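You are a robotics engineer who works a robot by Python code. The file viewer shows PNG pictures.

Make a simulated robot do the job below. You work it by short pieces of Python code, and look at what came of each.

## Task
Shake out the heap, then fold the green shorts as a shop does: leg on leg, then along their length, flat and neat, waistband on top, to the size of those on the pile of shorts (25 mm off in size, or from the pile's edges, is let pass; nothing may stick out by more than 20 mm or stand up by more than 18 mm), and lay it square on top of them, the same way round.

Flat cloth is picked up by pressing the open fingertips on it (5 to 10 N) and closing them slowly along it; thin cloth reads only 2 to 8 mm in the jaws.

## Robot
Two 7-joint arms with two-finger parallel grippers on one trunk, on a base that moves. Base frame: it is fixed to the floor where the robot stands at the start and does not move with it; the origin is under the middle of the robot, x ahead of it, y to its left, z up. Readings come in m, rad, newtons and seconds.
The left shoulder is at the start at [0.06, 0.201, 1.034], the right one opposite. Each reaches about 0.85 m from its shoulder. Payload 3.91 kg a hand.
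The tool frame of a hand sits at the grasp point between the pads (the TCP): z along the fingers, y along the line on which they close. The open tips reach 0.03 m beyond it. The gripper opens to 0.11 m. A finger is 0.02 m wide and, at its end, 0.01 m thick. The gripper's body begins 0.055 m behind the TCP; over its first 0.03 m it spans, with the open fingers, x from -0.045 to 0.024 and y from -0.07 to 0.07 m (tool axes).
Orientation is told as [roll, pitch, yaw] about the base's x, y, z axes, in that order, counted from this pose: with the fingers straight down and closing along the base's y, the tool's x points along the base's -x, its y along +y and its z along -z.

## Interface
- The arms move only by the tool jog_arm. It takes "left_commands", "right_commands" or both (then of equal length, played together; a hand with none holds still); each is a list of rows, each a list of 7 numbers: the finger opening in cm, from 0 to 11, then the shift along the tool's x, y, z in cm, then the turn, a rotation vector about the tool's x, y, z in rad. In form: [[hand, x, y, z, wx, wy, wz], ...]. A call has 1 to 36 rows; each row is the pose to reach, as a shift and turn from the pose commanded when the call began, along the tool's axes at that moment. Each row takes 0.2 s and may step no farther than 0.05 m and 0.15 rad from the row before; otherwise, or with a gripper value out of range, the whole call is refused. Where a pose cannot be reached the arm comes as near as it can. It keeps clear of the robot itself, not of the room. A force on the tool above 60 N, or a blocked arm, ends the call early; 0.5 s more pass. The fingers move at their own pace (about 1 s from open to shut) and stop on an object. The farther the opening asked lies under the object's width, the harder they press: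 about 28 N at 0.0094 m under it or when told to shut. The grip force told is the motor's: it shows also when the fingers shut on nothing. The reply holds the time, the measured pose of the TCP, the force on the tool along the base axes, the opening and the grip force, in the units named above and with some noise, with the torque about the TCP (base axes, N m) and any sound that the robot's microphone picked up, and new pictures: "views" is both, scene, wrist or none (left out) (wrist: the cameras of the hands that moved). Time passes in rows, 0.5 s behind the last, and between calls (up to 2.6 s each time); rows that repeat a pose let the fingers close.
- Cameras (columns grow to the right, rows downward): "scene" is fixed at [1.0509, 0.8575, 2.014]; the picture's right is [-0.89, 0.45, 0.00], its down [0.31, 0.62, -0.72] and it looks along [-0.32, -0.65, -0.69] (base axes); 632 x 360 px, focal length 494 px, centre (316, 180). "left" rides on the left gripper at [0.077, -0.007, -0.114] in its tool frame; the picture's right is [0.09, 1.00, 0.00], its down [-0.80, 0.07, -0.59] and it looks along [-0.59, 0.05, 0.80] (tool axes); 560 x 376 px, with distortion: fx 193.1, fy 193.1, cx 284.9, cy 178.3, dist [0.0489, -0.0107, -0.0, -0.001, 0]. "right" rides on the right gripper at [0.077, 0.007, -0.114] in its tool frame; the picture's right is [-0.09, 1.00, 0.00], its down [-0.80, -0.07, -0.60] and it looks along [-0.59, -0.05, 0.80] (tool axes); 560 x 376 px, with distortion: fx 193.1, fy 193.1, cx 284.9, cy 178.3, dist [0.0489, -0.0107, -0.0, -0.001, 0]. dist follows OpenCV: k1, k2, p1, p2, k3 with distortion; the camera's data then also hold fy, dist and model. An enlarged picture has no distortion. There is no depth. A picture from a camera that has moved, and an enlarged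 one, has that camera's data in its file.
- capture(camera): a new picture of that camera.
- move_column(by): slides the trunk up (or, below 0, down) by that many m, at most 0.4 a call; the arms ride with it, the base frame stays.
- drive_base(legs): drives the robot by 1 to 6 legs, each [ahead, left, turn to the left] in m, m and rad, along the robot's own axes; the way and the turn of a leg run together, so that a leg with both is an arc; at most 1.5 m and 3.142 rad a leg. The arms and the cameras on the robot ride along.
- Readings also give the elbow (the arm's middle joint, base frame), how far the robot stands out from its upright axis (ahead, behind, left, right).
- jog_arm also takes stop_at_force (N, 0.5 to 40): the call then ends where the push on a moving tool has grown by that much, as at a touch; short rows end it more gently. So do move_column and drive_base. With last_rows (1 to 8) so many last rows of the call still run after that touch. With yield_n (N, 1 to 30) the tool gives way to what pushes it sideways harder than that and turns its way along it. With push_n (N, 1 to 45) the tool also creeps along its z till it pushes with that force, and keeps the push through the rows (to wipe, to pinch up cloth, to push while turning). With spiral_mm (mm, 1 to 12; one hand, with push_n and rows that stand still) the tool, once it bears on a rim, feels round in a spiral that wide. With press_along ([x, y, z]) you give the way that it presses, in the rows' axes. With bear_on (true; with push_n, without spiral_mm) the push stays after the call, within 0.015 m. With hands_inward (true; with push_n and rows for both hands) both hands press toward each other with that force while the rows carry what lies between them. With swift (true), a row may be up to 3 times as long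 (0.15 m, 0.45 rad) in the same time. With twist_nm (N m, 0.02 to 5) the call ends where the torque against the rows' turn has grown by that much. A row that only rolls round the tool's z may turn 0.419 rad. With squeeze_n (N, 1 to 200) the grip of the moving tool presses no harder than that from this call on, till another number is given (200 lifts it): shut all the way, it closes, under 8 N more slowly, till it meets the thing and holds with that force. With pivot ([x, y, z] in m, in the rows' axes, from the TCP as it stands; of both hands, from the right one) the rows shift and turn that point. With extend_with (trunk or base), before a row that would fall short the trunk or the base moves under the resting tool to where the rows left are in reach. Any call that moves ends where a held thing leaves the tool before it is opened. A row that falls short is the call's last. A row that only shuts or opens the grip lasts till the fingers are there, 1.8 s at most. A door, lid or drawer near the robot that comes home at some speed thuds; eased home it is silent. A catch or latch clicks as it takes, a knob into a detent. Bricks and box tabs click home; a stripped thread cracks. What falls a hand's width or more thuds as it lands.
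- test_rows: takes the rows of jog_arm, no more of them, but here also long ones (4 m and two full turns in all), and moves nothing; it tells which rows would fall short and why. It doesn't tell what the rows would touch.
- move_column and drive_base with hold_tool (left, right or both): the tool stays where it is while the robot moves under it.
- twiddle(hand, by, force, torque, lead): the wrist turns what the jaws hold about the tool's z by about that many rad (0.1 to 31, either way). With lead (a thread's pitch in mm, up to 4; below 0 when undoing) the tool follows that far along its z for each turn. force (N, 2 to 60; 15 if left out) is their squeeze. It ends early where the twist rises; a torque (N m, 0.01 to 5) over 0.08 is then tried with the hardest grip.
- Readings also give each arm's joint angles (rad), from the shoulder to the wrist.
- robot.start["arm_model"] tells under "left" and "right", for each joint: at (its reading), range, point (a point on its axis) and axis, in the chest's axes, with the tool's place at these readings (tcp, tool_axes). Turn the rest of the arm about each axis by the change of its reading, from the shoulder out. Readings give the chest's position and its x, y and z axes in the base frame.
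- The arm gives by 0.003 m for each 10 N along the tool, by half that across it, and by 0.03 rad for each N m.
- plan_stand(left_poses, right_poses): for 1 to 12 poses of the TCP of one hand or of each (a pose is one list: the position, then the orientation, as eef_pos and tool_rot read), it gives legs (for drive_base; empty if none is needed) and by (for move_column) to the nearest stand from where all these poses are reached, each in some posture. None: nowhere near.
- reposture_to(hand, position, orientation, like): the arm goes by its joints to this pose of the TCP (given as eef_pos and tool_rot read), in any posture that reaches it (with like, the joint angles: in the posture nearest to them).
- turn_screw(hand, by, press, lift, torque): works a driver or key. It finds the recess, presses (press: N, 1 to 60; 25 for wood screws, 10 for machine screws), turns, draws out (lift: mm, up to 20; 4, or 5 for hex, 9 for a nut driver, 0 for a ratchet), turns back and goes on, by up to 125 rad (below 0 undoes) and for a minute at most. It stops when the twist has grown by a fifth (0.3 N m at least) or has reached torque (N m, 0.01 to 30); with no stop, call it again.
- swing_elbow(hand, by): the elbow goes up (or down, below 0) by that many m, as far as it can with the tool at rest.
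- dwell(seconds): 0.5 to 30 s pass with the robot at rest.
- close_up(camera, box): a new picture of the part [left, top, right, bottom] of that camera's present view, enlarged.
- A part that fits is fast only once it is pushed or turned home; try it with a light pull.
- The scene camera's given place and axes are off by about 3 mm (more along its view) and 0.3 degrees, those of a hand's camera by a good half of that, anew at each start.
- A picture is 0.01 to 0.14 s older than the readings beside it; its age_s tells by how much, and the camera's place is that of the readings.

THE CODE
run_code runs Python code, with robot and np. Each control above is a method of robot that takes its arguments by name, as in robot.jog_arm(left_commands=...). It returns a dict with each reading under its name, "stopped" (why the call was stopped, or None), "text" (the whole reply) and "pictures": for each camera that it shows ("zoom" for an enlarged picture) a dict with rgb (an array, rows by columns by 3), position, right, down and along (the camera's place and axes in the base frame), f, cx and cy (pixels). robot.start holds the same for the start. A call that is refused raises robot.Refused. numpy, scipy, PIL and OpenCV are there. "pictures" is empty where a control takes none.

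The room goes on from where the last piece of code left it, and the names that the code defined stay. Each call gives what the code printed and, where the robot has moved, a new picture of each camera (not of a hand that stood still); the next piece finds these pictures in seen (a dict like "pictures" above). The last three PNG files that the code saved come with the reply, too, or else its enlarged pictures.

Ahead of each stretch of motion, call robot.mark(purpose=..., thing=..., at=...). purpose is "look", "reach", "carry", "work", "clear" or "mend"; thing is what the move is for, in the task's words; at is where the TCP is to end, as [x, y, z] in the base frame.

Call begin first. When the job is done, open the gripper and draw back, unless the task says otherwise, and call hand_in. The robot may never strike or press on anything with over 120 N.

Request:
begin()

```text
The code runs in /workdir/runs/start0.
time: 0.0
left_eef_pos: [0.432, 0.1089, 1.1185]
left_tool_rot: [0.0, 0.002, 0.0]
left_ft_force: [0.0, 0.0, 0.0]
left_moment: [0.0, 0.0, 0.0]
left_grip_width: 0.11
left_finger_force: 0.1
left_joint angles: [-0.429, 0.339, 0.049, 1.484, -0.326, 1.491, 0.531]
left_elbow: [0.162, 0.267, 1.349]
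right_eef_pos: [0.3522, -0.2735, 1.015]
right_tool_rot: [0.0, 0.002, -0.002]
right_ft_force: [0.0, 0.0, 0.0]
right_moment: [0.0, 0.0, 0.0]
right_grip_width: 0.11
right_finger_force: 0.0
right_joint angles: [0.021, 0.031, 0.01, 1.995, -0.387, 1.14, 0.159]
right_elbow: [0.071, -0.317, 1.351]
trunk travel left (down, up): [-0.478, 0.112]
robot x, y, heading: [0.0002, -0.0021, 0.001]
stands out: [0.48, 0.29, 0.34, 0.38]
chest position: [0.0014, -0.0004, 1.0335]
chest axes: [[1.0, 0.0, -0.0014], [0.0, 1.0, 0.0004], [0.0014, -0.0004, 1.0]]
at 0 s; pictures: scene, right, left
```

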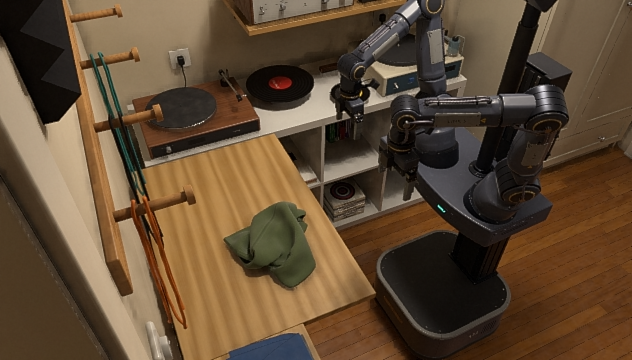

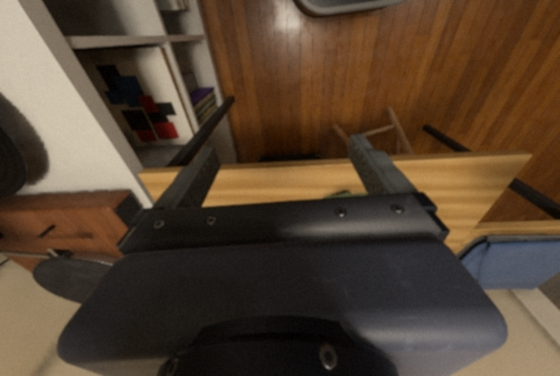

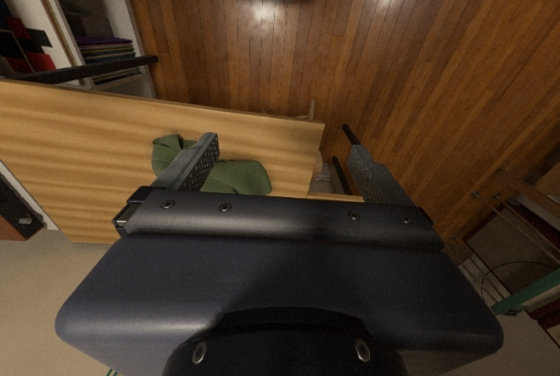

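```python
import numpy as np, cv2
from PIL import Image
s=robot.start
print(s.keys())
for k,v in s['pictures'].items():
    print(k,{a:(b if a!='rgb' else b.shape) for a,b in v.items()})
print(s['arm_model'])
r=robot.close_up(camera='scene',box=[130,120,390,360])
z=r['pictures']['zoom'];print({a:(b if a!='rgb' else b.shape) for a,b in z.items()})
Image.fromarray(z['rgb']).save('a.png')
r=robot.close_up(camera='scene',box=[210,190,330,300])
Image.fromarray(r['pictures']['zoom']['rgb']).save('b.png')
r=robot.close_up(camera='scene',box=[200,300,340,360])
Image.fromarray(r['pictures']['zoom']['rgb']).save('c.png')
```

```text
dict_keys(['stopped', 'text', 'time', 'left_eef_pos', 'left_tool_rot', 'left_ft_force', 'left_moment', 'left_grip_width', 'left_finger_force', 'left_joint angles', 'left_elbow', 'right_eef_pos', 'right_tool_rot', 'right_ft_force', 'right_moment', 'right_grip_width', 'right_finger_force', 'right_joint angles', 'right_elbow', 'trunk travel left (down, up)', 'robot x, y, heading', 'stands out', 'chest position', 'chest axes', 'pictures', 'arm_model'])
scene {'position': array([1.0509, 0.8575, 2.014 ]), 'right': array([-0.8941,  0.4478,  0.    ]), 'down': array([ 0.3093,  0.6175, -0.7232]), 'along': array([-0.3238, -0.6466, -0.6907]), 'f': 494.5, 'cx': 316.0, 'cy': 180.0, 'age_s': 0.025, 'rgb': (360, 632, 3)}
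right {'position': array([ 0.275 , -0.2662,  1.1298]), 'right': array([0.0907, 0.9958, 0.0019]), 'down': array([ 0.8014, -0.0742,  0.5936]), 'along': array([ 0.5913, -0.0523, -0.8049]), 'f': 193.1, 'cx': 284.9, 'cy': 178.3, 'fy': 193.1, 'dist': array([ 0.0489, -0.0107, -0.    , -0.001 ,  0.    ]), 'model': 'radial', 'age_s': 0.025, 'rgb': (376, 560, 3)}
left {'position': array([0.355 , 0.1017, 1.233 ]), 'right': array([-0.0865,  0.9963,  0.0021]), 'down': array([0.8018, 0.0683, 0.5938]), 'along': array([ 0.5915,  0.0531, -0.8046]), 'f': 193.1, 'cx': 284.9, 'cy': 178.3, 'fy': 193.1, 'dist': array([ 0.0489, -0.0107, -0.    , -0.001 ,  0.    ]), 'model': 'radial', 'age_s': 0.049, 'rgb': (376, 560, 3)}
{'left': {'at': [-0.42865, 0.33912, 0.04922, 1.48266, -0.32707, 1.49069, 0.53128], 'range': [[-2.25147, 2.25147], [-1.46608, 2.05949], [-2.56563, 2.56563], [0.03491, 2.6529], [-2.86234, 2.86234], [-2.00713, 2.00713], [-3.00197, 3.00197]], 'point': [[0.0588, 0.1465, -0.1509], [0.0586, 0.2018, 0.0002], [0.0891, 0.2214, 0.0949], [0.1604, 0.2673, 0.3158], [0.2463, 0.2169, 0.308], [0.4286, 0.1098, 0.2913], [0.4288, 0.1098, 0.2213]], 'axis': [[-0.0013, 0.3432, 0.9393], [0.4162, 0.8542, -0.3116], [-0.3013, -0.1938, -0.9336], [0.4579, 0.8295, -0.3199], [-0.8597, 0.5048, 0.0784], [0.5064, 0.8623, 0.0004], [-0.0016, 0.0004, 1.0]], 'slides': [False, False, False, False, False, False, False], 'tcp': [0.429, 0.1097, 0.0863], 'tool_axes': [[-1.0, -0.0003, -0.0016], [-0.0003, 1.0, -0.0004], [0.0016, -0.0004, -1.0]]}, 'right': {'at': [0.02164, 0.03159, 0.011, 1.99543, -0.38746, 1.14005, 0.15813], 'range': [[-2.25147, 2.25147], [-1.46608, 2.05949], [-2.56563, 2.56563], [0.03491, 2.6529], [-2.86234, 2.86234], [-2.00713, 2.00713], [-3.00197, 3.00197]], 'point': [[0.0588, -0.1459, -0.1508], [0.0586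, -0.201, 0.0004], [0.0617, -0.2358, 0.0956], [0.0689, -0.317, 0.3177], [0.1585, -0.3028, 0.2762], [0.3491, -0.2727, 0.1879], [0.3492, -0.2727, 0.1179]], 'axis': [[0.0013, 0.3426, -0.9395], [0.0212, 0.9393, 0.3425], [0.0304, -0.343, 0.9388], [0.0103, 0.9393, 0.3429], [0.8982, 0.142, -0.416], [-0.1565, 0.9877, -0.0008], [0.0017, -0.0005, -1.0]], 'slides': [False, False, False, False, False, False, False], 'tcp': [0.3494, -0.2728, -0.0171], 'tool_axes': [[-1.0, 0.001, -0.0017], [0.001, 1.0, -0.0005], [0.0017, -0.0005, -1.0]]}}
{'position': array([1.0509, 0.8575, 2.014 ]), 'right': array([-0.8941,  0.4478,  0.    ]), 'down': array([ 0.3093,  0.6175, -0.7232]), 'along': array([-0.3238, -0.6466, -0.6907]), 'f': 741.8, 'cx': 400.0, 'cy': 90.0, 'age_s': 0.025, 'rgb': (360, 632, 3)}
at 0 s; pictures: a.png, b.png, c.png
```

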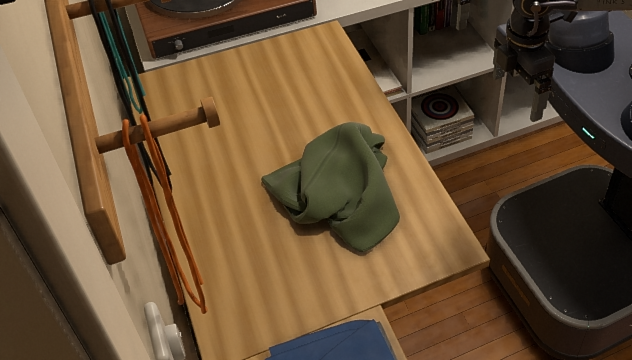

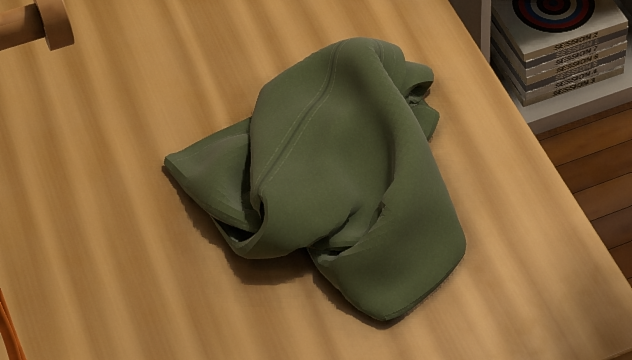

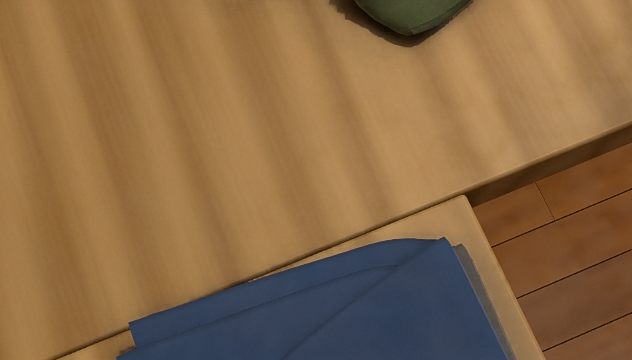

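```python
def ray(p,u,v):
    if 'dist' in p and p.get('dist') is not None:
        K=np.array([[p['f'],0,p['cx']],[0,p.get('fy',p['f']),p['cy']],[0,0,1]])
        x,y=cv2.undistortPoints(np.array([[[u,v]]],float),K,np.array(p['dist'],float))[0,0]
    else:
        x,y=(u-p['cx'])/p['f'],(v-p['cy'])/p['f']
    d=p['along']+x*p['right']+y*p['down']
    return np.array(p['position']),d/np.linalg.norm(d)
def onz(p,u,v,z):
    o,d=ray(p,u,v); return o+d*(z-o[2])/d[2]
def tri(*obs):
    A=np.zeros((3,3));b=np.zeros(3);R=[]
    for p,u,v in obs:
        o,d=ray(p,u,v);M=np.eye(3)-np.outer(d,d);A+=M;b+=M@o;R.append((o,M))
    x=np.linalg.solve(A,b)
    return x,[round(float(np.linalg.norm(M@(x-o))),4) for o,M in R]
def proj(p,X):
    X=np.asarray(X,float).reshape(-1,3)-p['position']
    z=X@p['along'];x=X@p['right']/z;y=X@p['down']/z
    if 'dist' in p and p.get('dist') is not None:
        k1,k2,p1,p2,k3=p['dist'];r2=x*x+y*y;g=1+k1*r2+k2*r2**2+k3*r2**3
        x,y=x*g+2*p1*x*y+p2*(r2+2*x*x),y*g+p1*(r2+2*y*y)+2*p2*x*y
        bad=(r2>4.5)|(z<=0); x=np.where(bad,1e3,x)
    return np.stack([p['cx']+p['f']*x,p['cy']+p.get('fy',p['f'])*y],1)
def ortho(p,z,x0,x1,y0,y1,res=0.001,grid=0.05,name=None):
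    # top view: image up = +x, image left = +y
    xs=np.arange(x1,x0,-res);ys=np.arange(y1,y0,-res)
    Y,X=np.meshgrid(ys,xs)
    uv=proj(p,np.stack([X.ravel(),Y.ravel(),np.full(X.size,z)],1)).astype(np.float32)
    im=cv2.remap(p['rgb'],uv[:,0].reshape(X.shape),uv[:,1].reshape(X.shape),cv2.INTER_CUBIC)
    im=np.ascontiguousarray(im)
    if grid:
        ov=im.copy()
        for x in np.arange(np.ceil(x0/grid)*grid,x1,grid):
            r=int(round((x1-x)/res));cv2.line(ov,(0,r),(im.shape[1],r),(255,255,255),1)
        for y in np.arange(np.ceil(y0/grid)*grid,y1,grid):
            c=int(round((y1-y)/res));cv2.line(ov,(c,0),(c,im.shape[0]),(255,255,255),1)
        im=cv2.addWeighted(im,0.8,ov,0.2,0)
        for x in np.arange(np.ceil(x0/grid)*grid,x1,grid):
            r=int(round((x1-x)/res));cv2.putText(im,'%.2f'%x,(2,r-2),0,0.38,(255,255,0),1)
        for y in np.arange(np.ceil(y0/grid)*grid,y1,grid):
            c=int(round((y1-y)/res));cv2.putText(im,'%.2f'%y,(c-12,10),0,0.35,(0,255,255),1)
    if name: Image.fromarray(im).save(name)
    return im
S0=s['pictures']
print(tri((S0['scene'],375,293),(S0['left'],325,123),(S0['right'],531,154)))
print(tri((S0['scene'],274,134),(S0['right'],139,171)))
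for c,b in (('right',[420,200,560,320]),('left',[130,100,350,230])):
    r=robot.close_up(camera=c,box=b)
    Image.fromarray(r['pictures']['zoom']['rgb']).save(c+'.png')
```

```text
(array([0.52310432, 0.20927076, 0.77411888]), [0.0093, 0.0075, 0.0019])
(array([ 0.49730805, -0.62062738,  0.76405613]), [0.0063, 0.0063])
at 0 s; pictures: right.png, left.png
```

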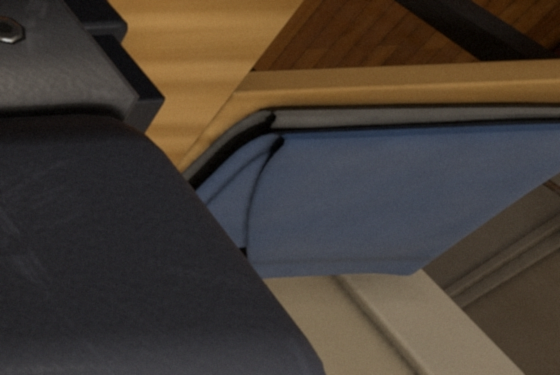

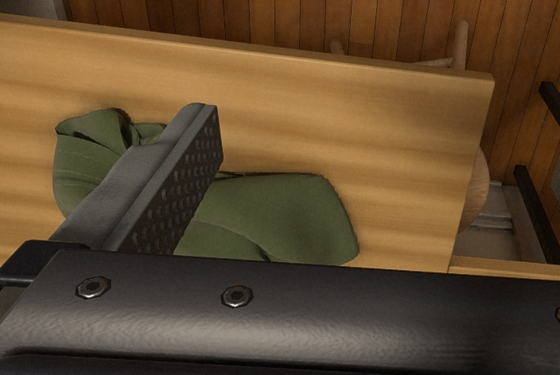

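```python
zl=robot.close_up(camera='left',box=[280,90,380,160])['pictures']['zoom']
zs=robot.close_up(camera='scene',box=[320,260,420,320])['pictures']['zoom']
zr=robot.close_up(camera='right',box=[480,120,560,190])['pictures']['zoom']
h=360
Image.fromarray(np.hstack([zl['rgb'][:360],zs['rgb'][:360],zr['rgb'][:360]])).save('z.png')
a=ortho(S0['scene'],0.755,0.4,1.25,-0.75,0.65,res=0.0015,grid=0.1,name='a.png')
b=ortho(S0['right'],0.755,0.4,1.25,-0.75,0.65,res=0.0015,grid=0.1)
c=ortho(S0['left'],0.755,0.4,1.25,-0.75,0.65,res=0.0015,grid=0.1)
Image.fromarray(np.vstack([b,c])).save('b.png')
```

```text
at 0 s; pictures: z.png, a.png, b.png
```

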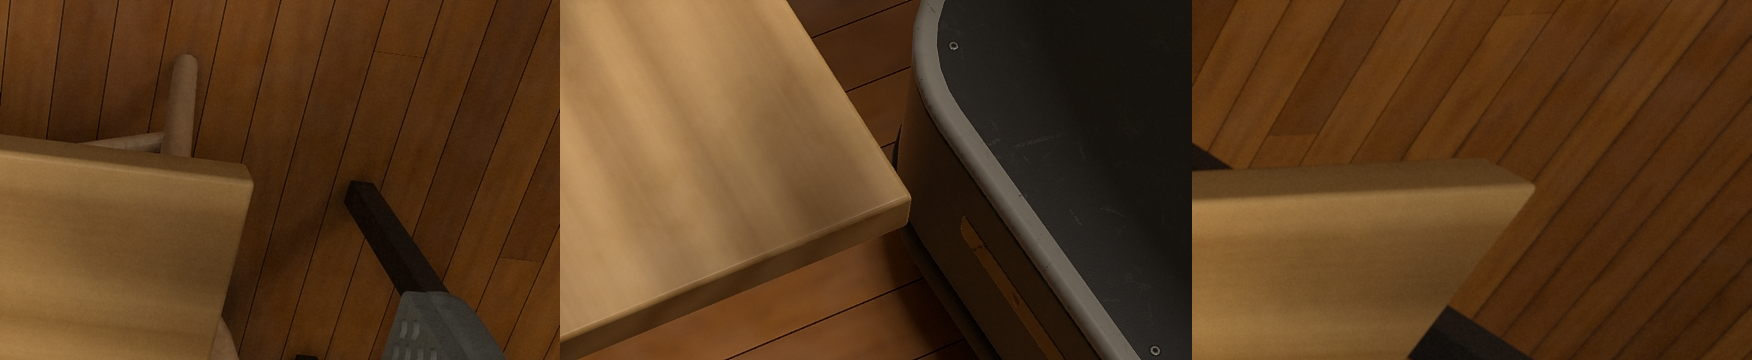

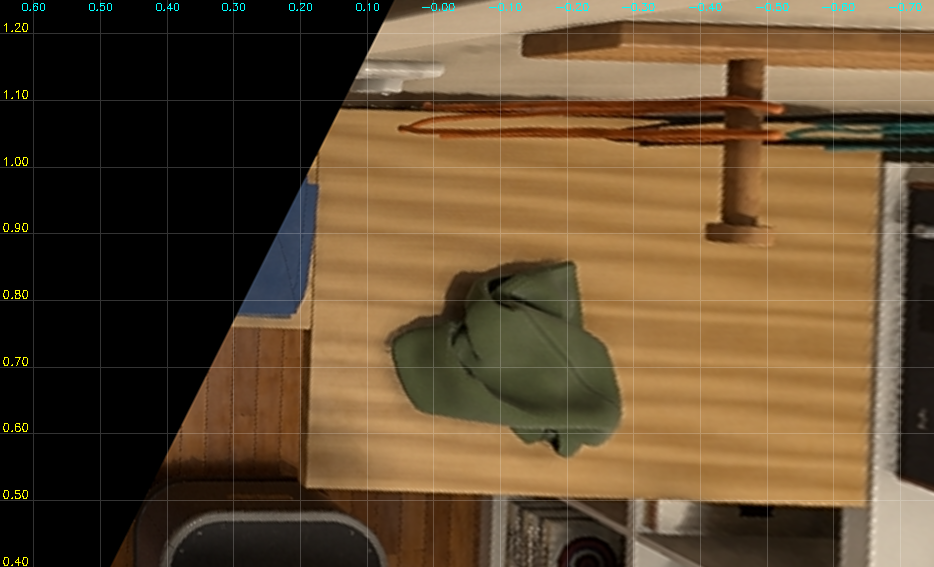

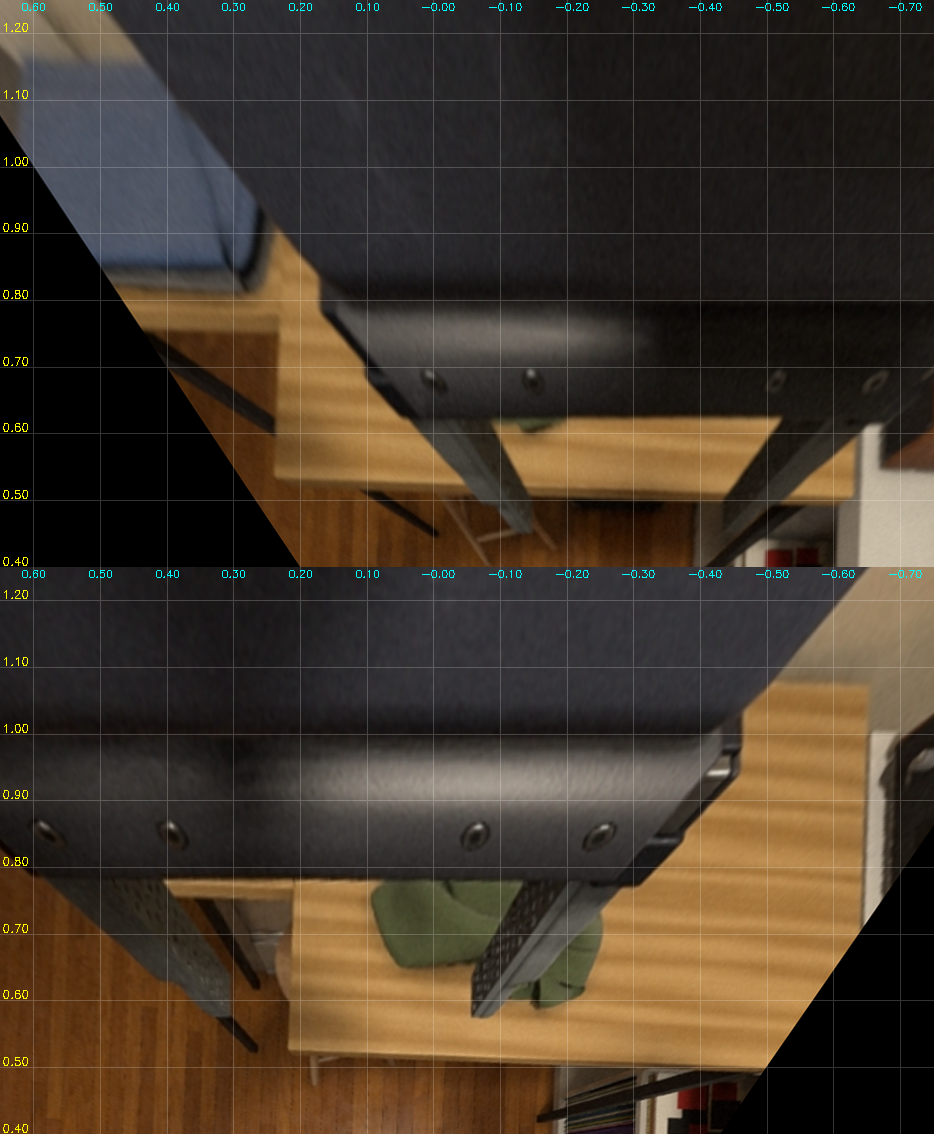

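```python
print(tri((zl,252,184),(zs,348,198),(zr,342,186)))
def zoom(cam,box,name=None,gamma=0.75,up=1):
    z=robot.close_up(camera=cam,box=[int(b) for b in box])['pictures']['zoom']
    if name:
        im=(255*(z['rgb']/255.)**gamma).astype(np.uint8)
        if up!=1: im=cv2.resize(im,None,fx=up,fy=up,interpolation=cv2.INTER_CUBIC)
        Image.fromarray(im).save(name)
    return z
z1=zoom('scene',[215,195,320,255],'a.png',0.6,2)
z2=zoom('scene',[215,235,320,295],'b.png',0.6,2)
z3=zoom('left',[145,125,215,175],'c.png',0.6,2)
```

```text
(array([0.52417942, 0.20970794, 0.77610314]), [0.0054, 0.0078, 0.0027])
at 0 s; pictures: a.png, b.png, c.png
```

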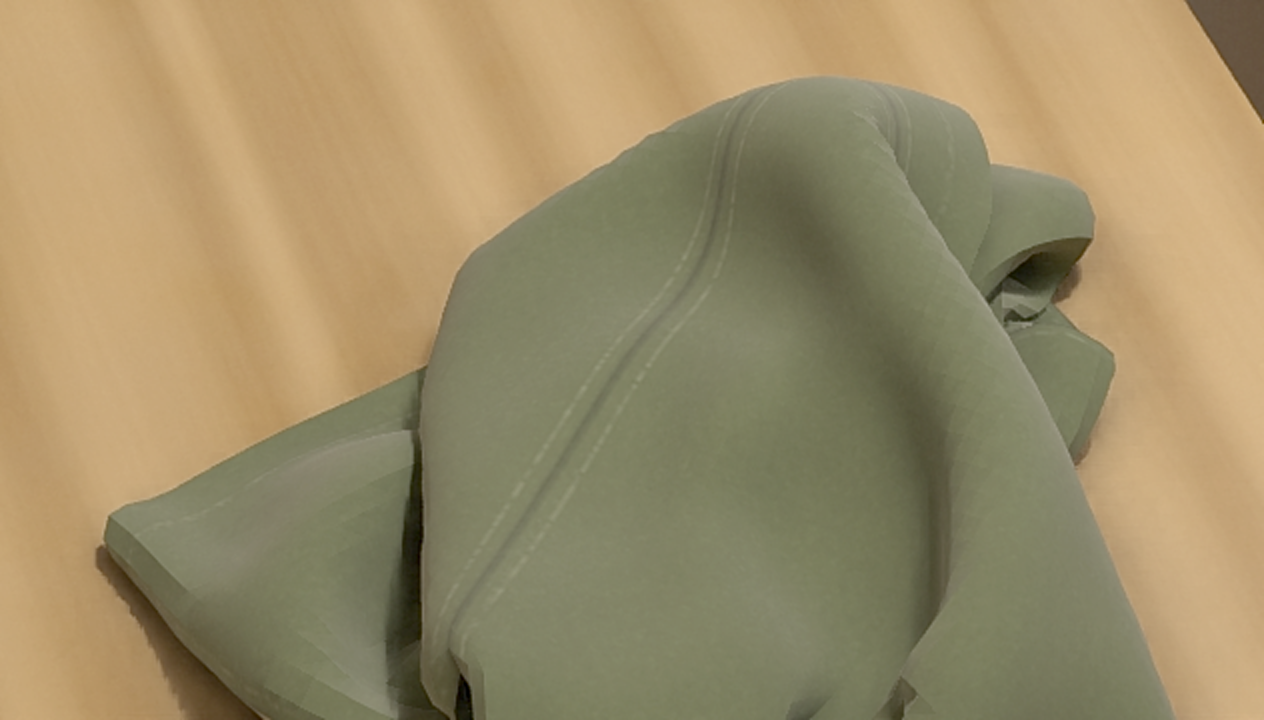

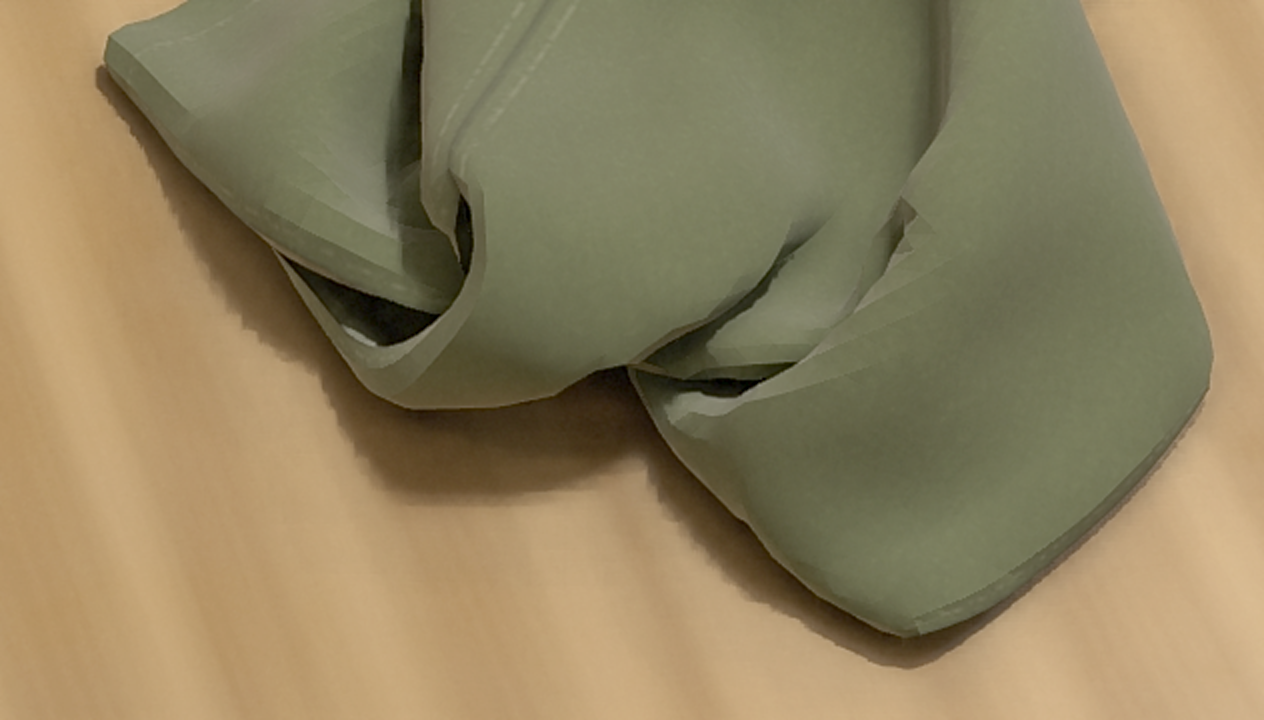

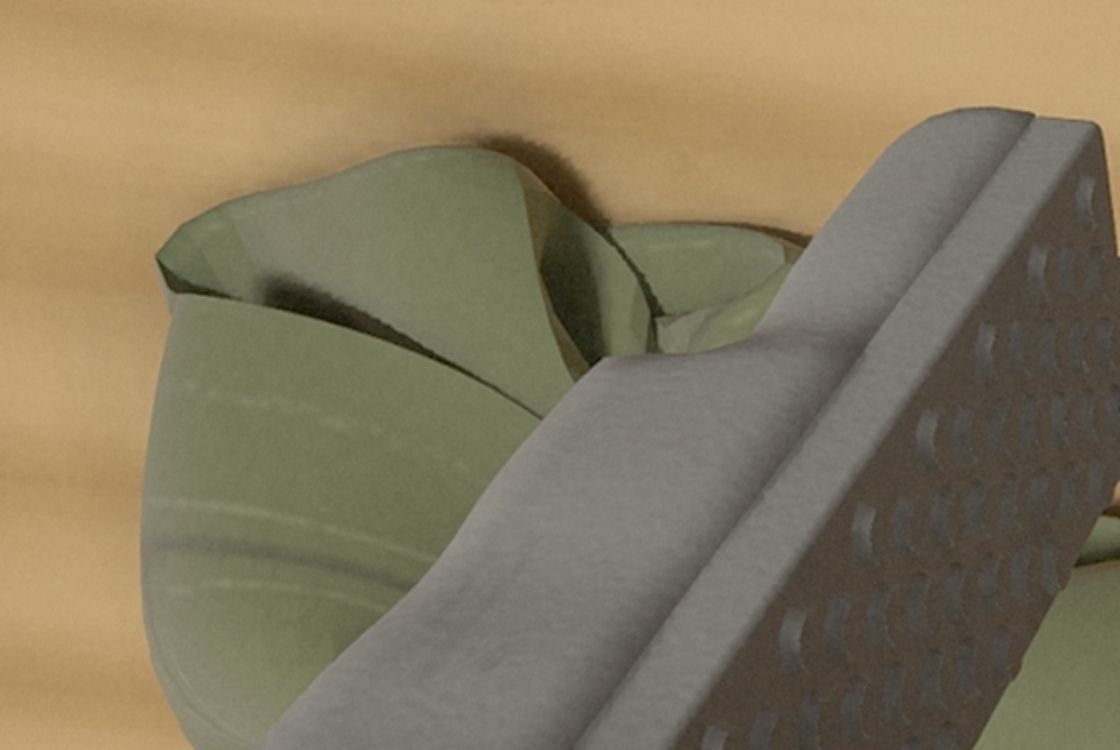

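```python
print('black leg',onz(S0['left'],345,125,0),onz(S0['right'],425,126,0))
print('stool',onz(S0['left'],313,100,0),onz(S0['left'],264,106,0),onz(S0['right'],390,107,0),onz(S0['right'],335,125,0))
print('right leg',onz(S0['left'],158,59,0),onz(S0['right'],232,98,0))
for zz in (0.2,0.3): print('base',onz(S0['right'],340,14,zz),onz(S0['right'],300,5,zz),onz(S0['scene'],378,268,zz),onz(S0['scene'],440,330,zz),onz(S0['scene'],510,300,zz))
# pegs
print(onz(S0['scene'],190,197,1.3),onz(S0['scene'],115,215,1.3))
o,d=ray(S0['scene'],115,215);print('peg root on wall', [o+d*(xw-o[0])/d[0] for xw in (1.06,1.07,1.08)])
z=zoom('scene',[0,0,316,180],'a.png',0.7,2)
z=zoom('scene',[0,180,316,360],'b.png',0.7,2)
z=zoom('scene',[250,0,632,200],'c.png',0.7,2)
```

```text
black leg [0.79515814 0.53839401 0.        ] [0.79659039 0.52651484 0.        ]
stool [0.65825643 0.30218132 0.        ] [0.71898993 0.00648812 0.        ] [0.66187982 0.29654339 0.        ] [ 7.36218098e-01 -3.42968231e-03 -2.22044605e-16]
right leg [ 0.53194241 -0.55792832  0.        ] [ 0.5305631  -0.57970806  0.        ]
base [ 0.24248021 -0.061163    0.2       ] [ 0.2050711  -0.20388812  0.2       ] [ 0.20774694 -0.20638661  0.2       ] [0.14560534 0.16584348 0.2       ] [-0.20460219  0.1851067   0.2       ]
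base [ 0.24597771 -0.08321473  0.3       ] [ 0.21259195 -0.21058977  0.3       ] [ 0.25422726 -0.14773796  0.3       ] [0.19551133 0.20397228 0.3       ] [-0.13539038  0.22217358  0.3       ]
[0.96573872 0.11964229 1.3       ] [1.11010528 0.10209231 1.3       ]
peg root on wall [array([1.06      , 0.74139195, 1.90425642]), array([1.07      , 0.61380069, 1.78365907]), array([1.08      , 0.48620943, 1.66306173])]
at 0 s; pictures: a.png, b.png, c.png
```

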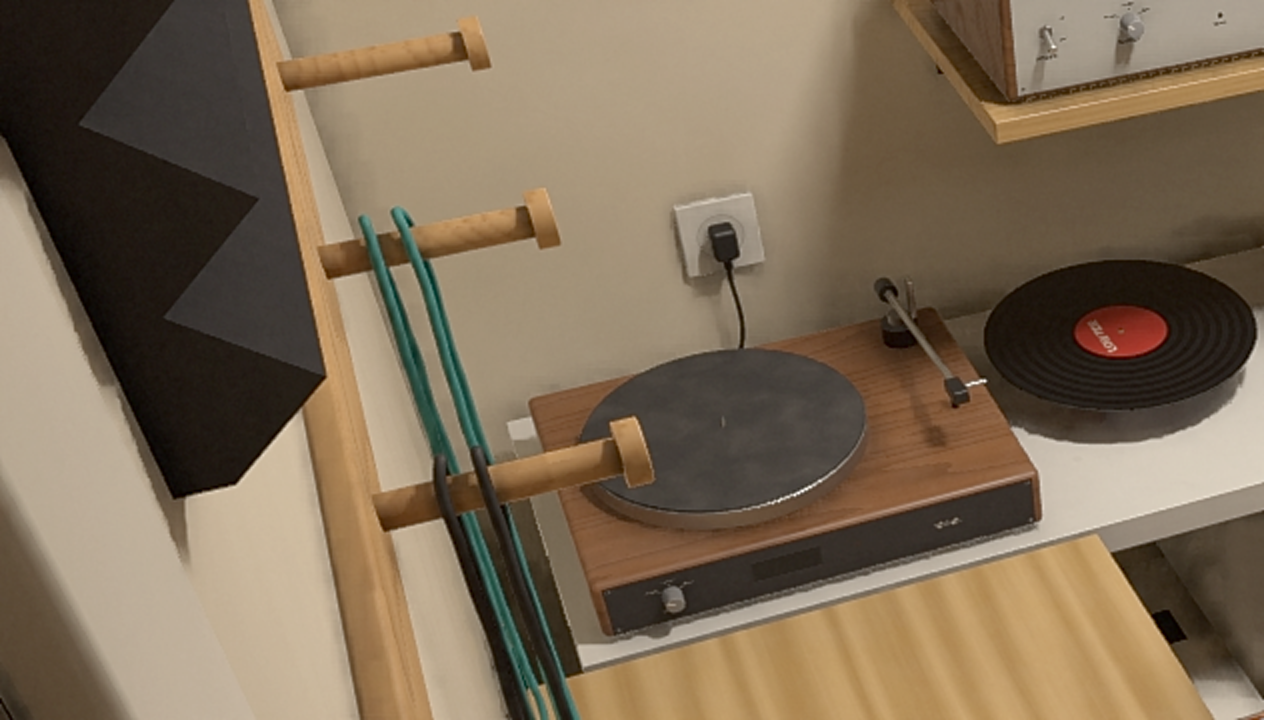

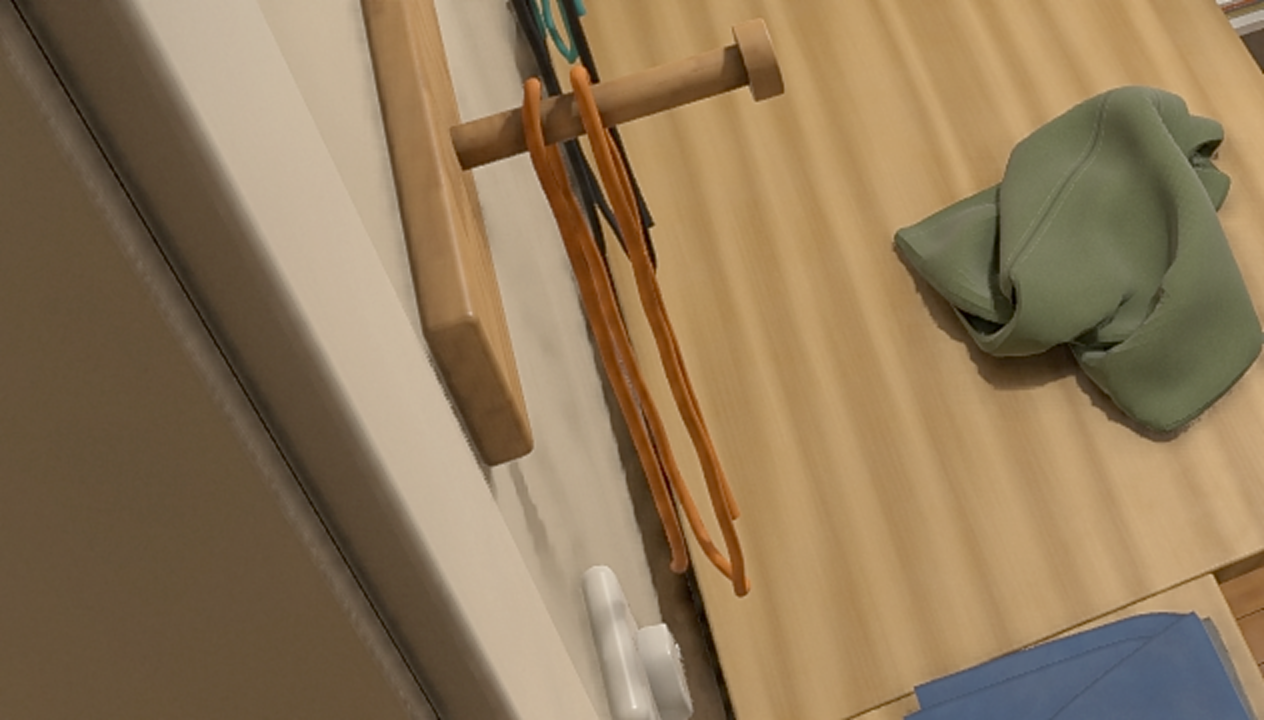

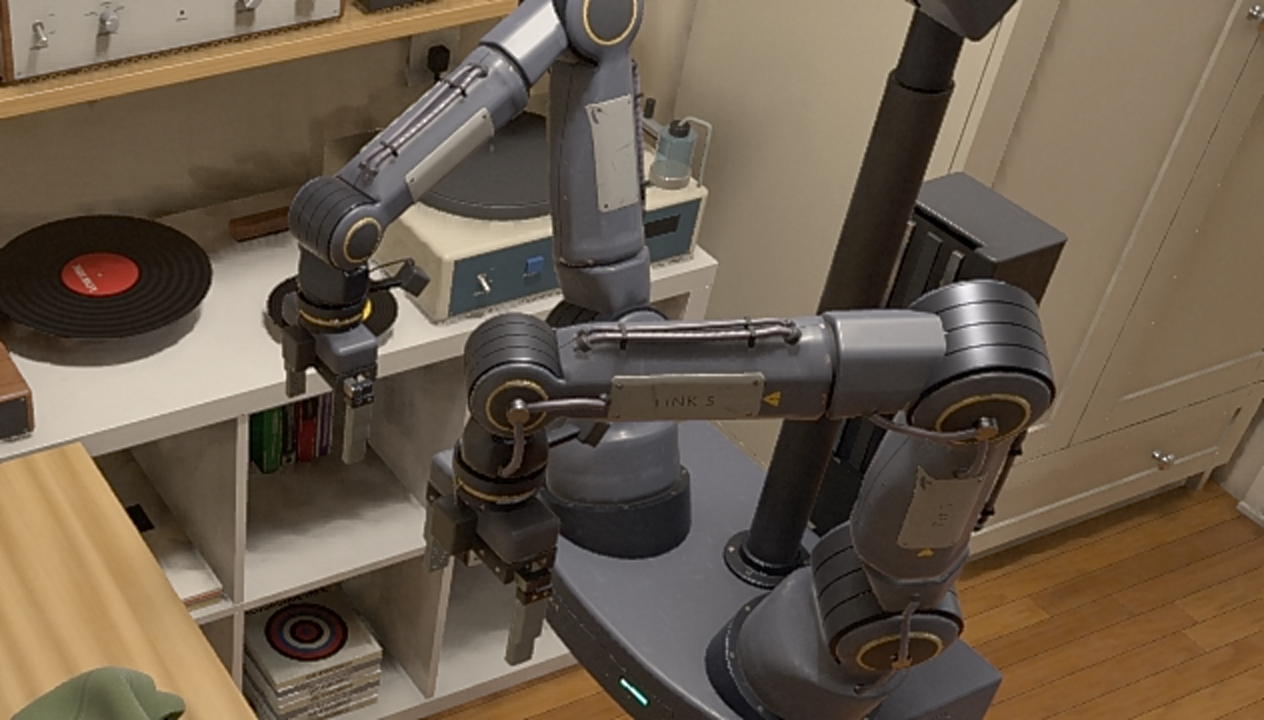

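```python
from scipy.spatial.transform import Rotation as Ro, Slerp
R0=np.diag([-1.,1,-1])
def Rm(rpy): return Ro.from_euler('xyz',rpy).as_matrix()@R0
def rpy(R): return Ro.from_matrix(R@R0).as_euler('xyz')
last={}
CMD={}
def upd(r,sync=True):
    global last
    last=r
    if sync:
        for h in ('left','right'):
            g=CMD[h][2] if h in CMD else 11.
            CMD[h]=(np.array(r[h+'_eef_pos'],float),Rm(r[h+'_tool_rot']),g)
def show(r):
    print('t',r['time'],'stopped',r['stopped'],'base',r.get('robot x, y, heading'),'chest',r.get('chest position'))
    for h in ('left','right'):
        print(h,np.round(r[h+'_eef_pos'],4),np.round(r[h+'_tool_rot'],3),'F',r[h+'_ft_force'],'w',r[h+'_grip_width'],r[h+'_finger_force'],'elb',r[h+'_elbow'])
upd(s)
robot.mark(purpose='reach',thing='green shorts (heap)',at=[0.63,0.01,1.12])
r=robot.drive_base(legs=[[0.2,-0.10,0]])
upd(r);print(r['text'])
```

```text
time: 2.0
left_eef_pos: [0.6313, 0.0077, 1.1181]
left_tool_rot: [0.002, 0.004, 0.0]
left_ft_force: [0.1, -0.4, -0.2]
left_moment: [0.04, -0.01, -0.01]
left_grip_width: 0.11
left_finger_force: 0.1
left_joint angles: [-0.429, 0.34, 0.049, 1.482, -0.326, 1.492, 0.531]
left_elbow: [0.362, 0.166, 1.349]
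right_eef_pos: [0.5516, -0.3744, 1.015]
right_tool_rot: [0.0, 0.004, -0.002]
right_ft_force: [0.1, 0.1, -0.2]
right_moment: [-0.01, 0.01, 0.0]
right_grip_width: 0.11
right_finger_force: 0.1
right_joint angles: [0.021, 0.033, 0.01, 1.993, -0.387, 1.143, 0.157]
right_elbow: [0.27, -0.418, 1.351]
trunk travel left (down, up): [-0.478, 0.112]
robot x, y, heading: [0.1955, -0.1, 0.006]
stands out: [0.48, 0.29, 0.34, 0.38]
chest position: [0.2006, -0.1013, 1.0334]
chest axes: [[1.0, 0.0001, -0.0016], [-0.0001, 1.0, 0.0004], [0.0016, -0.0004, 1.0]]
at 2 s; pictures: scene, right, left
```

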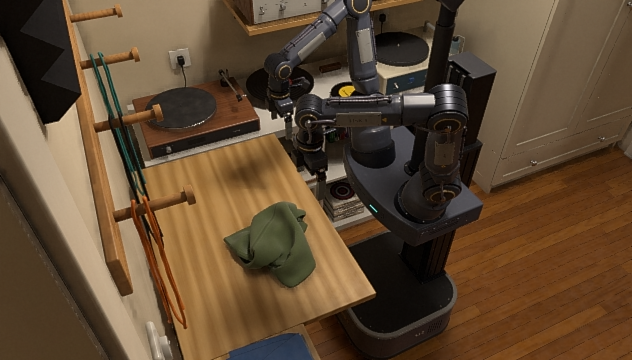

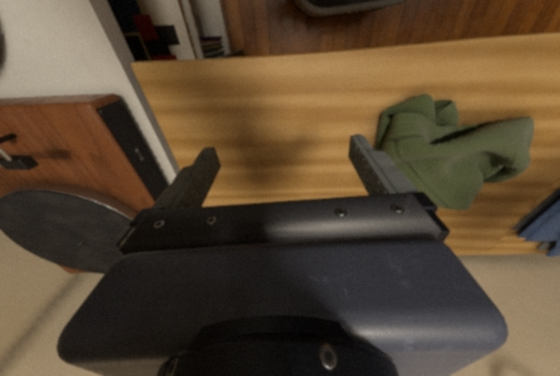

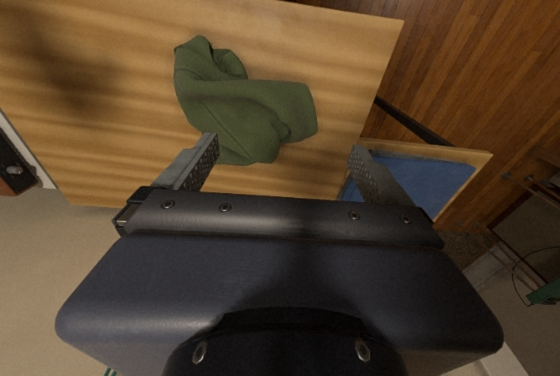

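```python
S1=dict(seen)
L1=zoom('left',[160,25,330,175],'a.png',0.6,2)
L2=zoom('left',[330,125,500,240],'b.png',0.6,2)
R1=zoom('right',[365,80,545,215],'c.png',0.6,2)
```

```text
at 2 s; pictures: a.png, b.png, c.png
```

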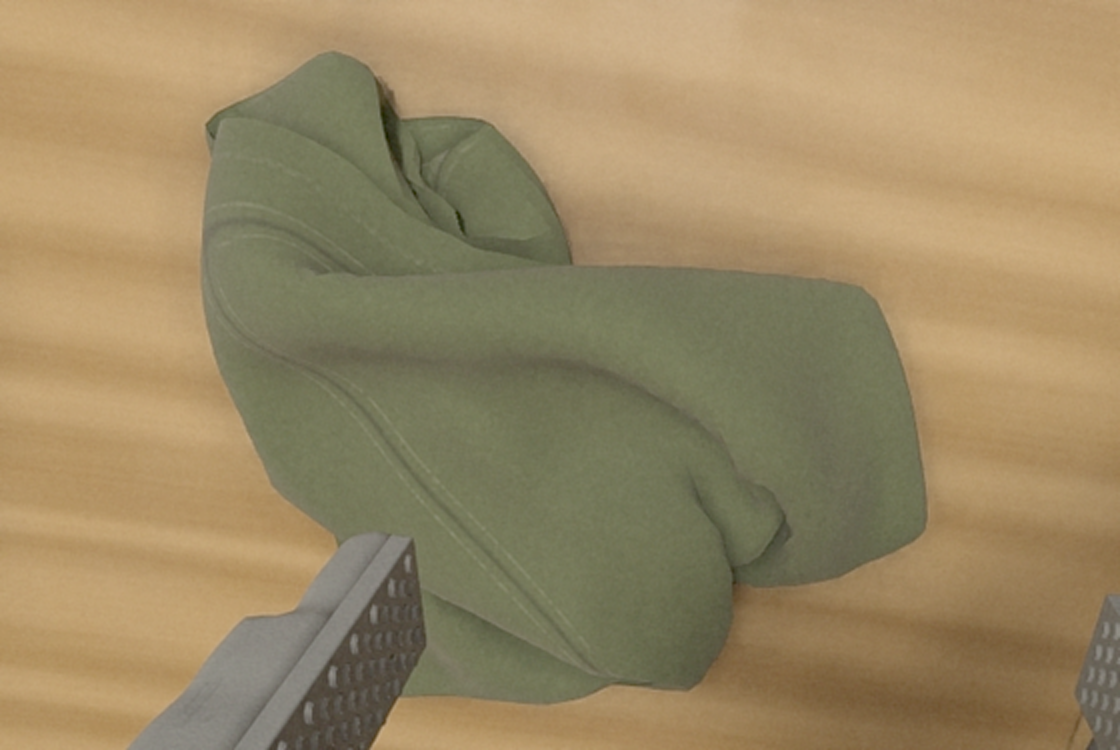

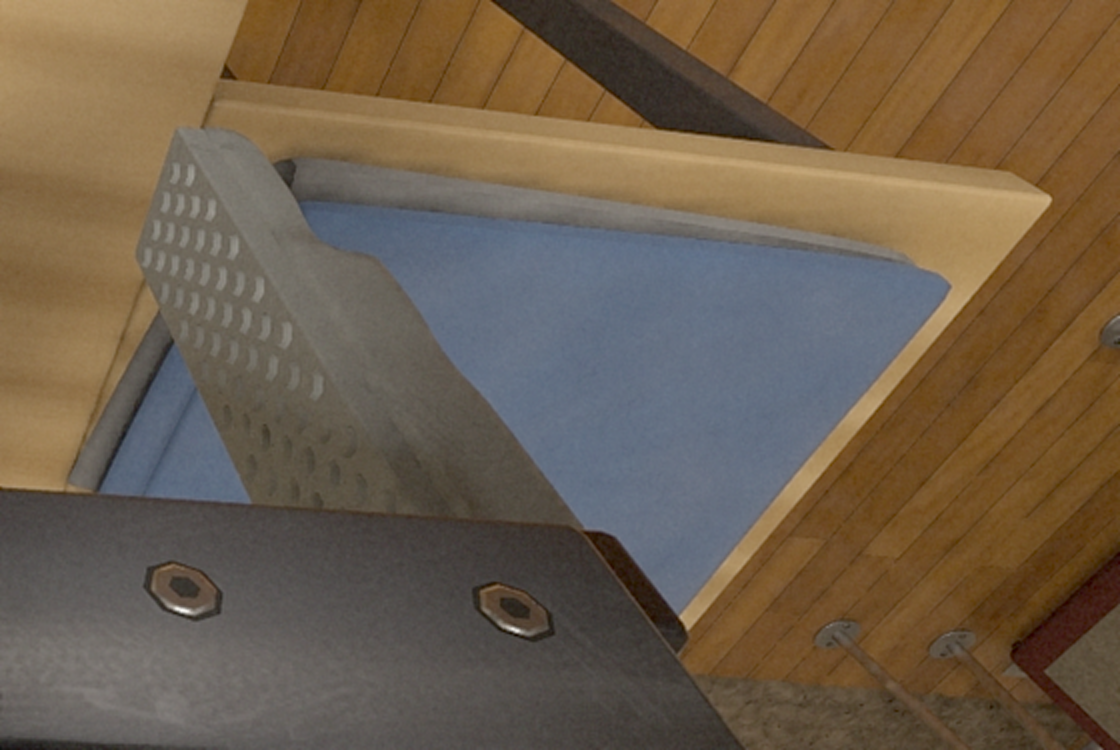

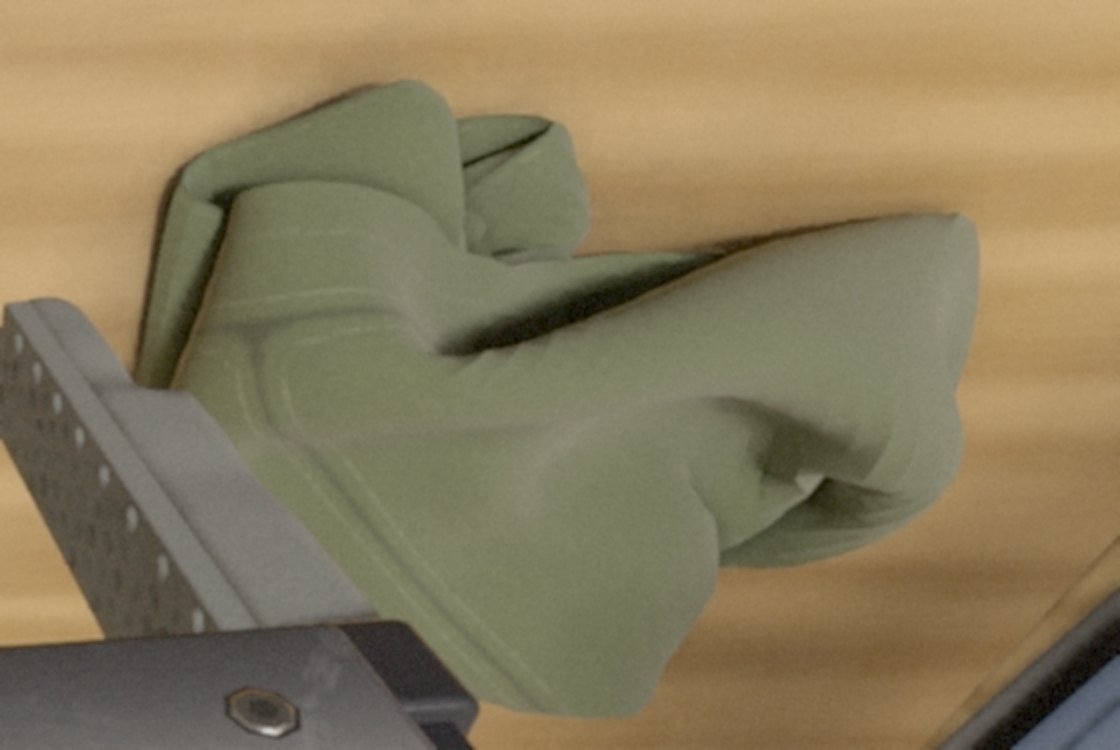

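```python
La=zoom('left',[170,30,263,92],'a.png',0.6,2)
Ra=zoom('right',[390,88,483,150],'b.png',0.6,2)
Sa=zoom('scene',[250,190,320,240],'c.png',0.6,2)
```

```text
at 2 s; pictures: a.png, b.png, c.png
```

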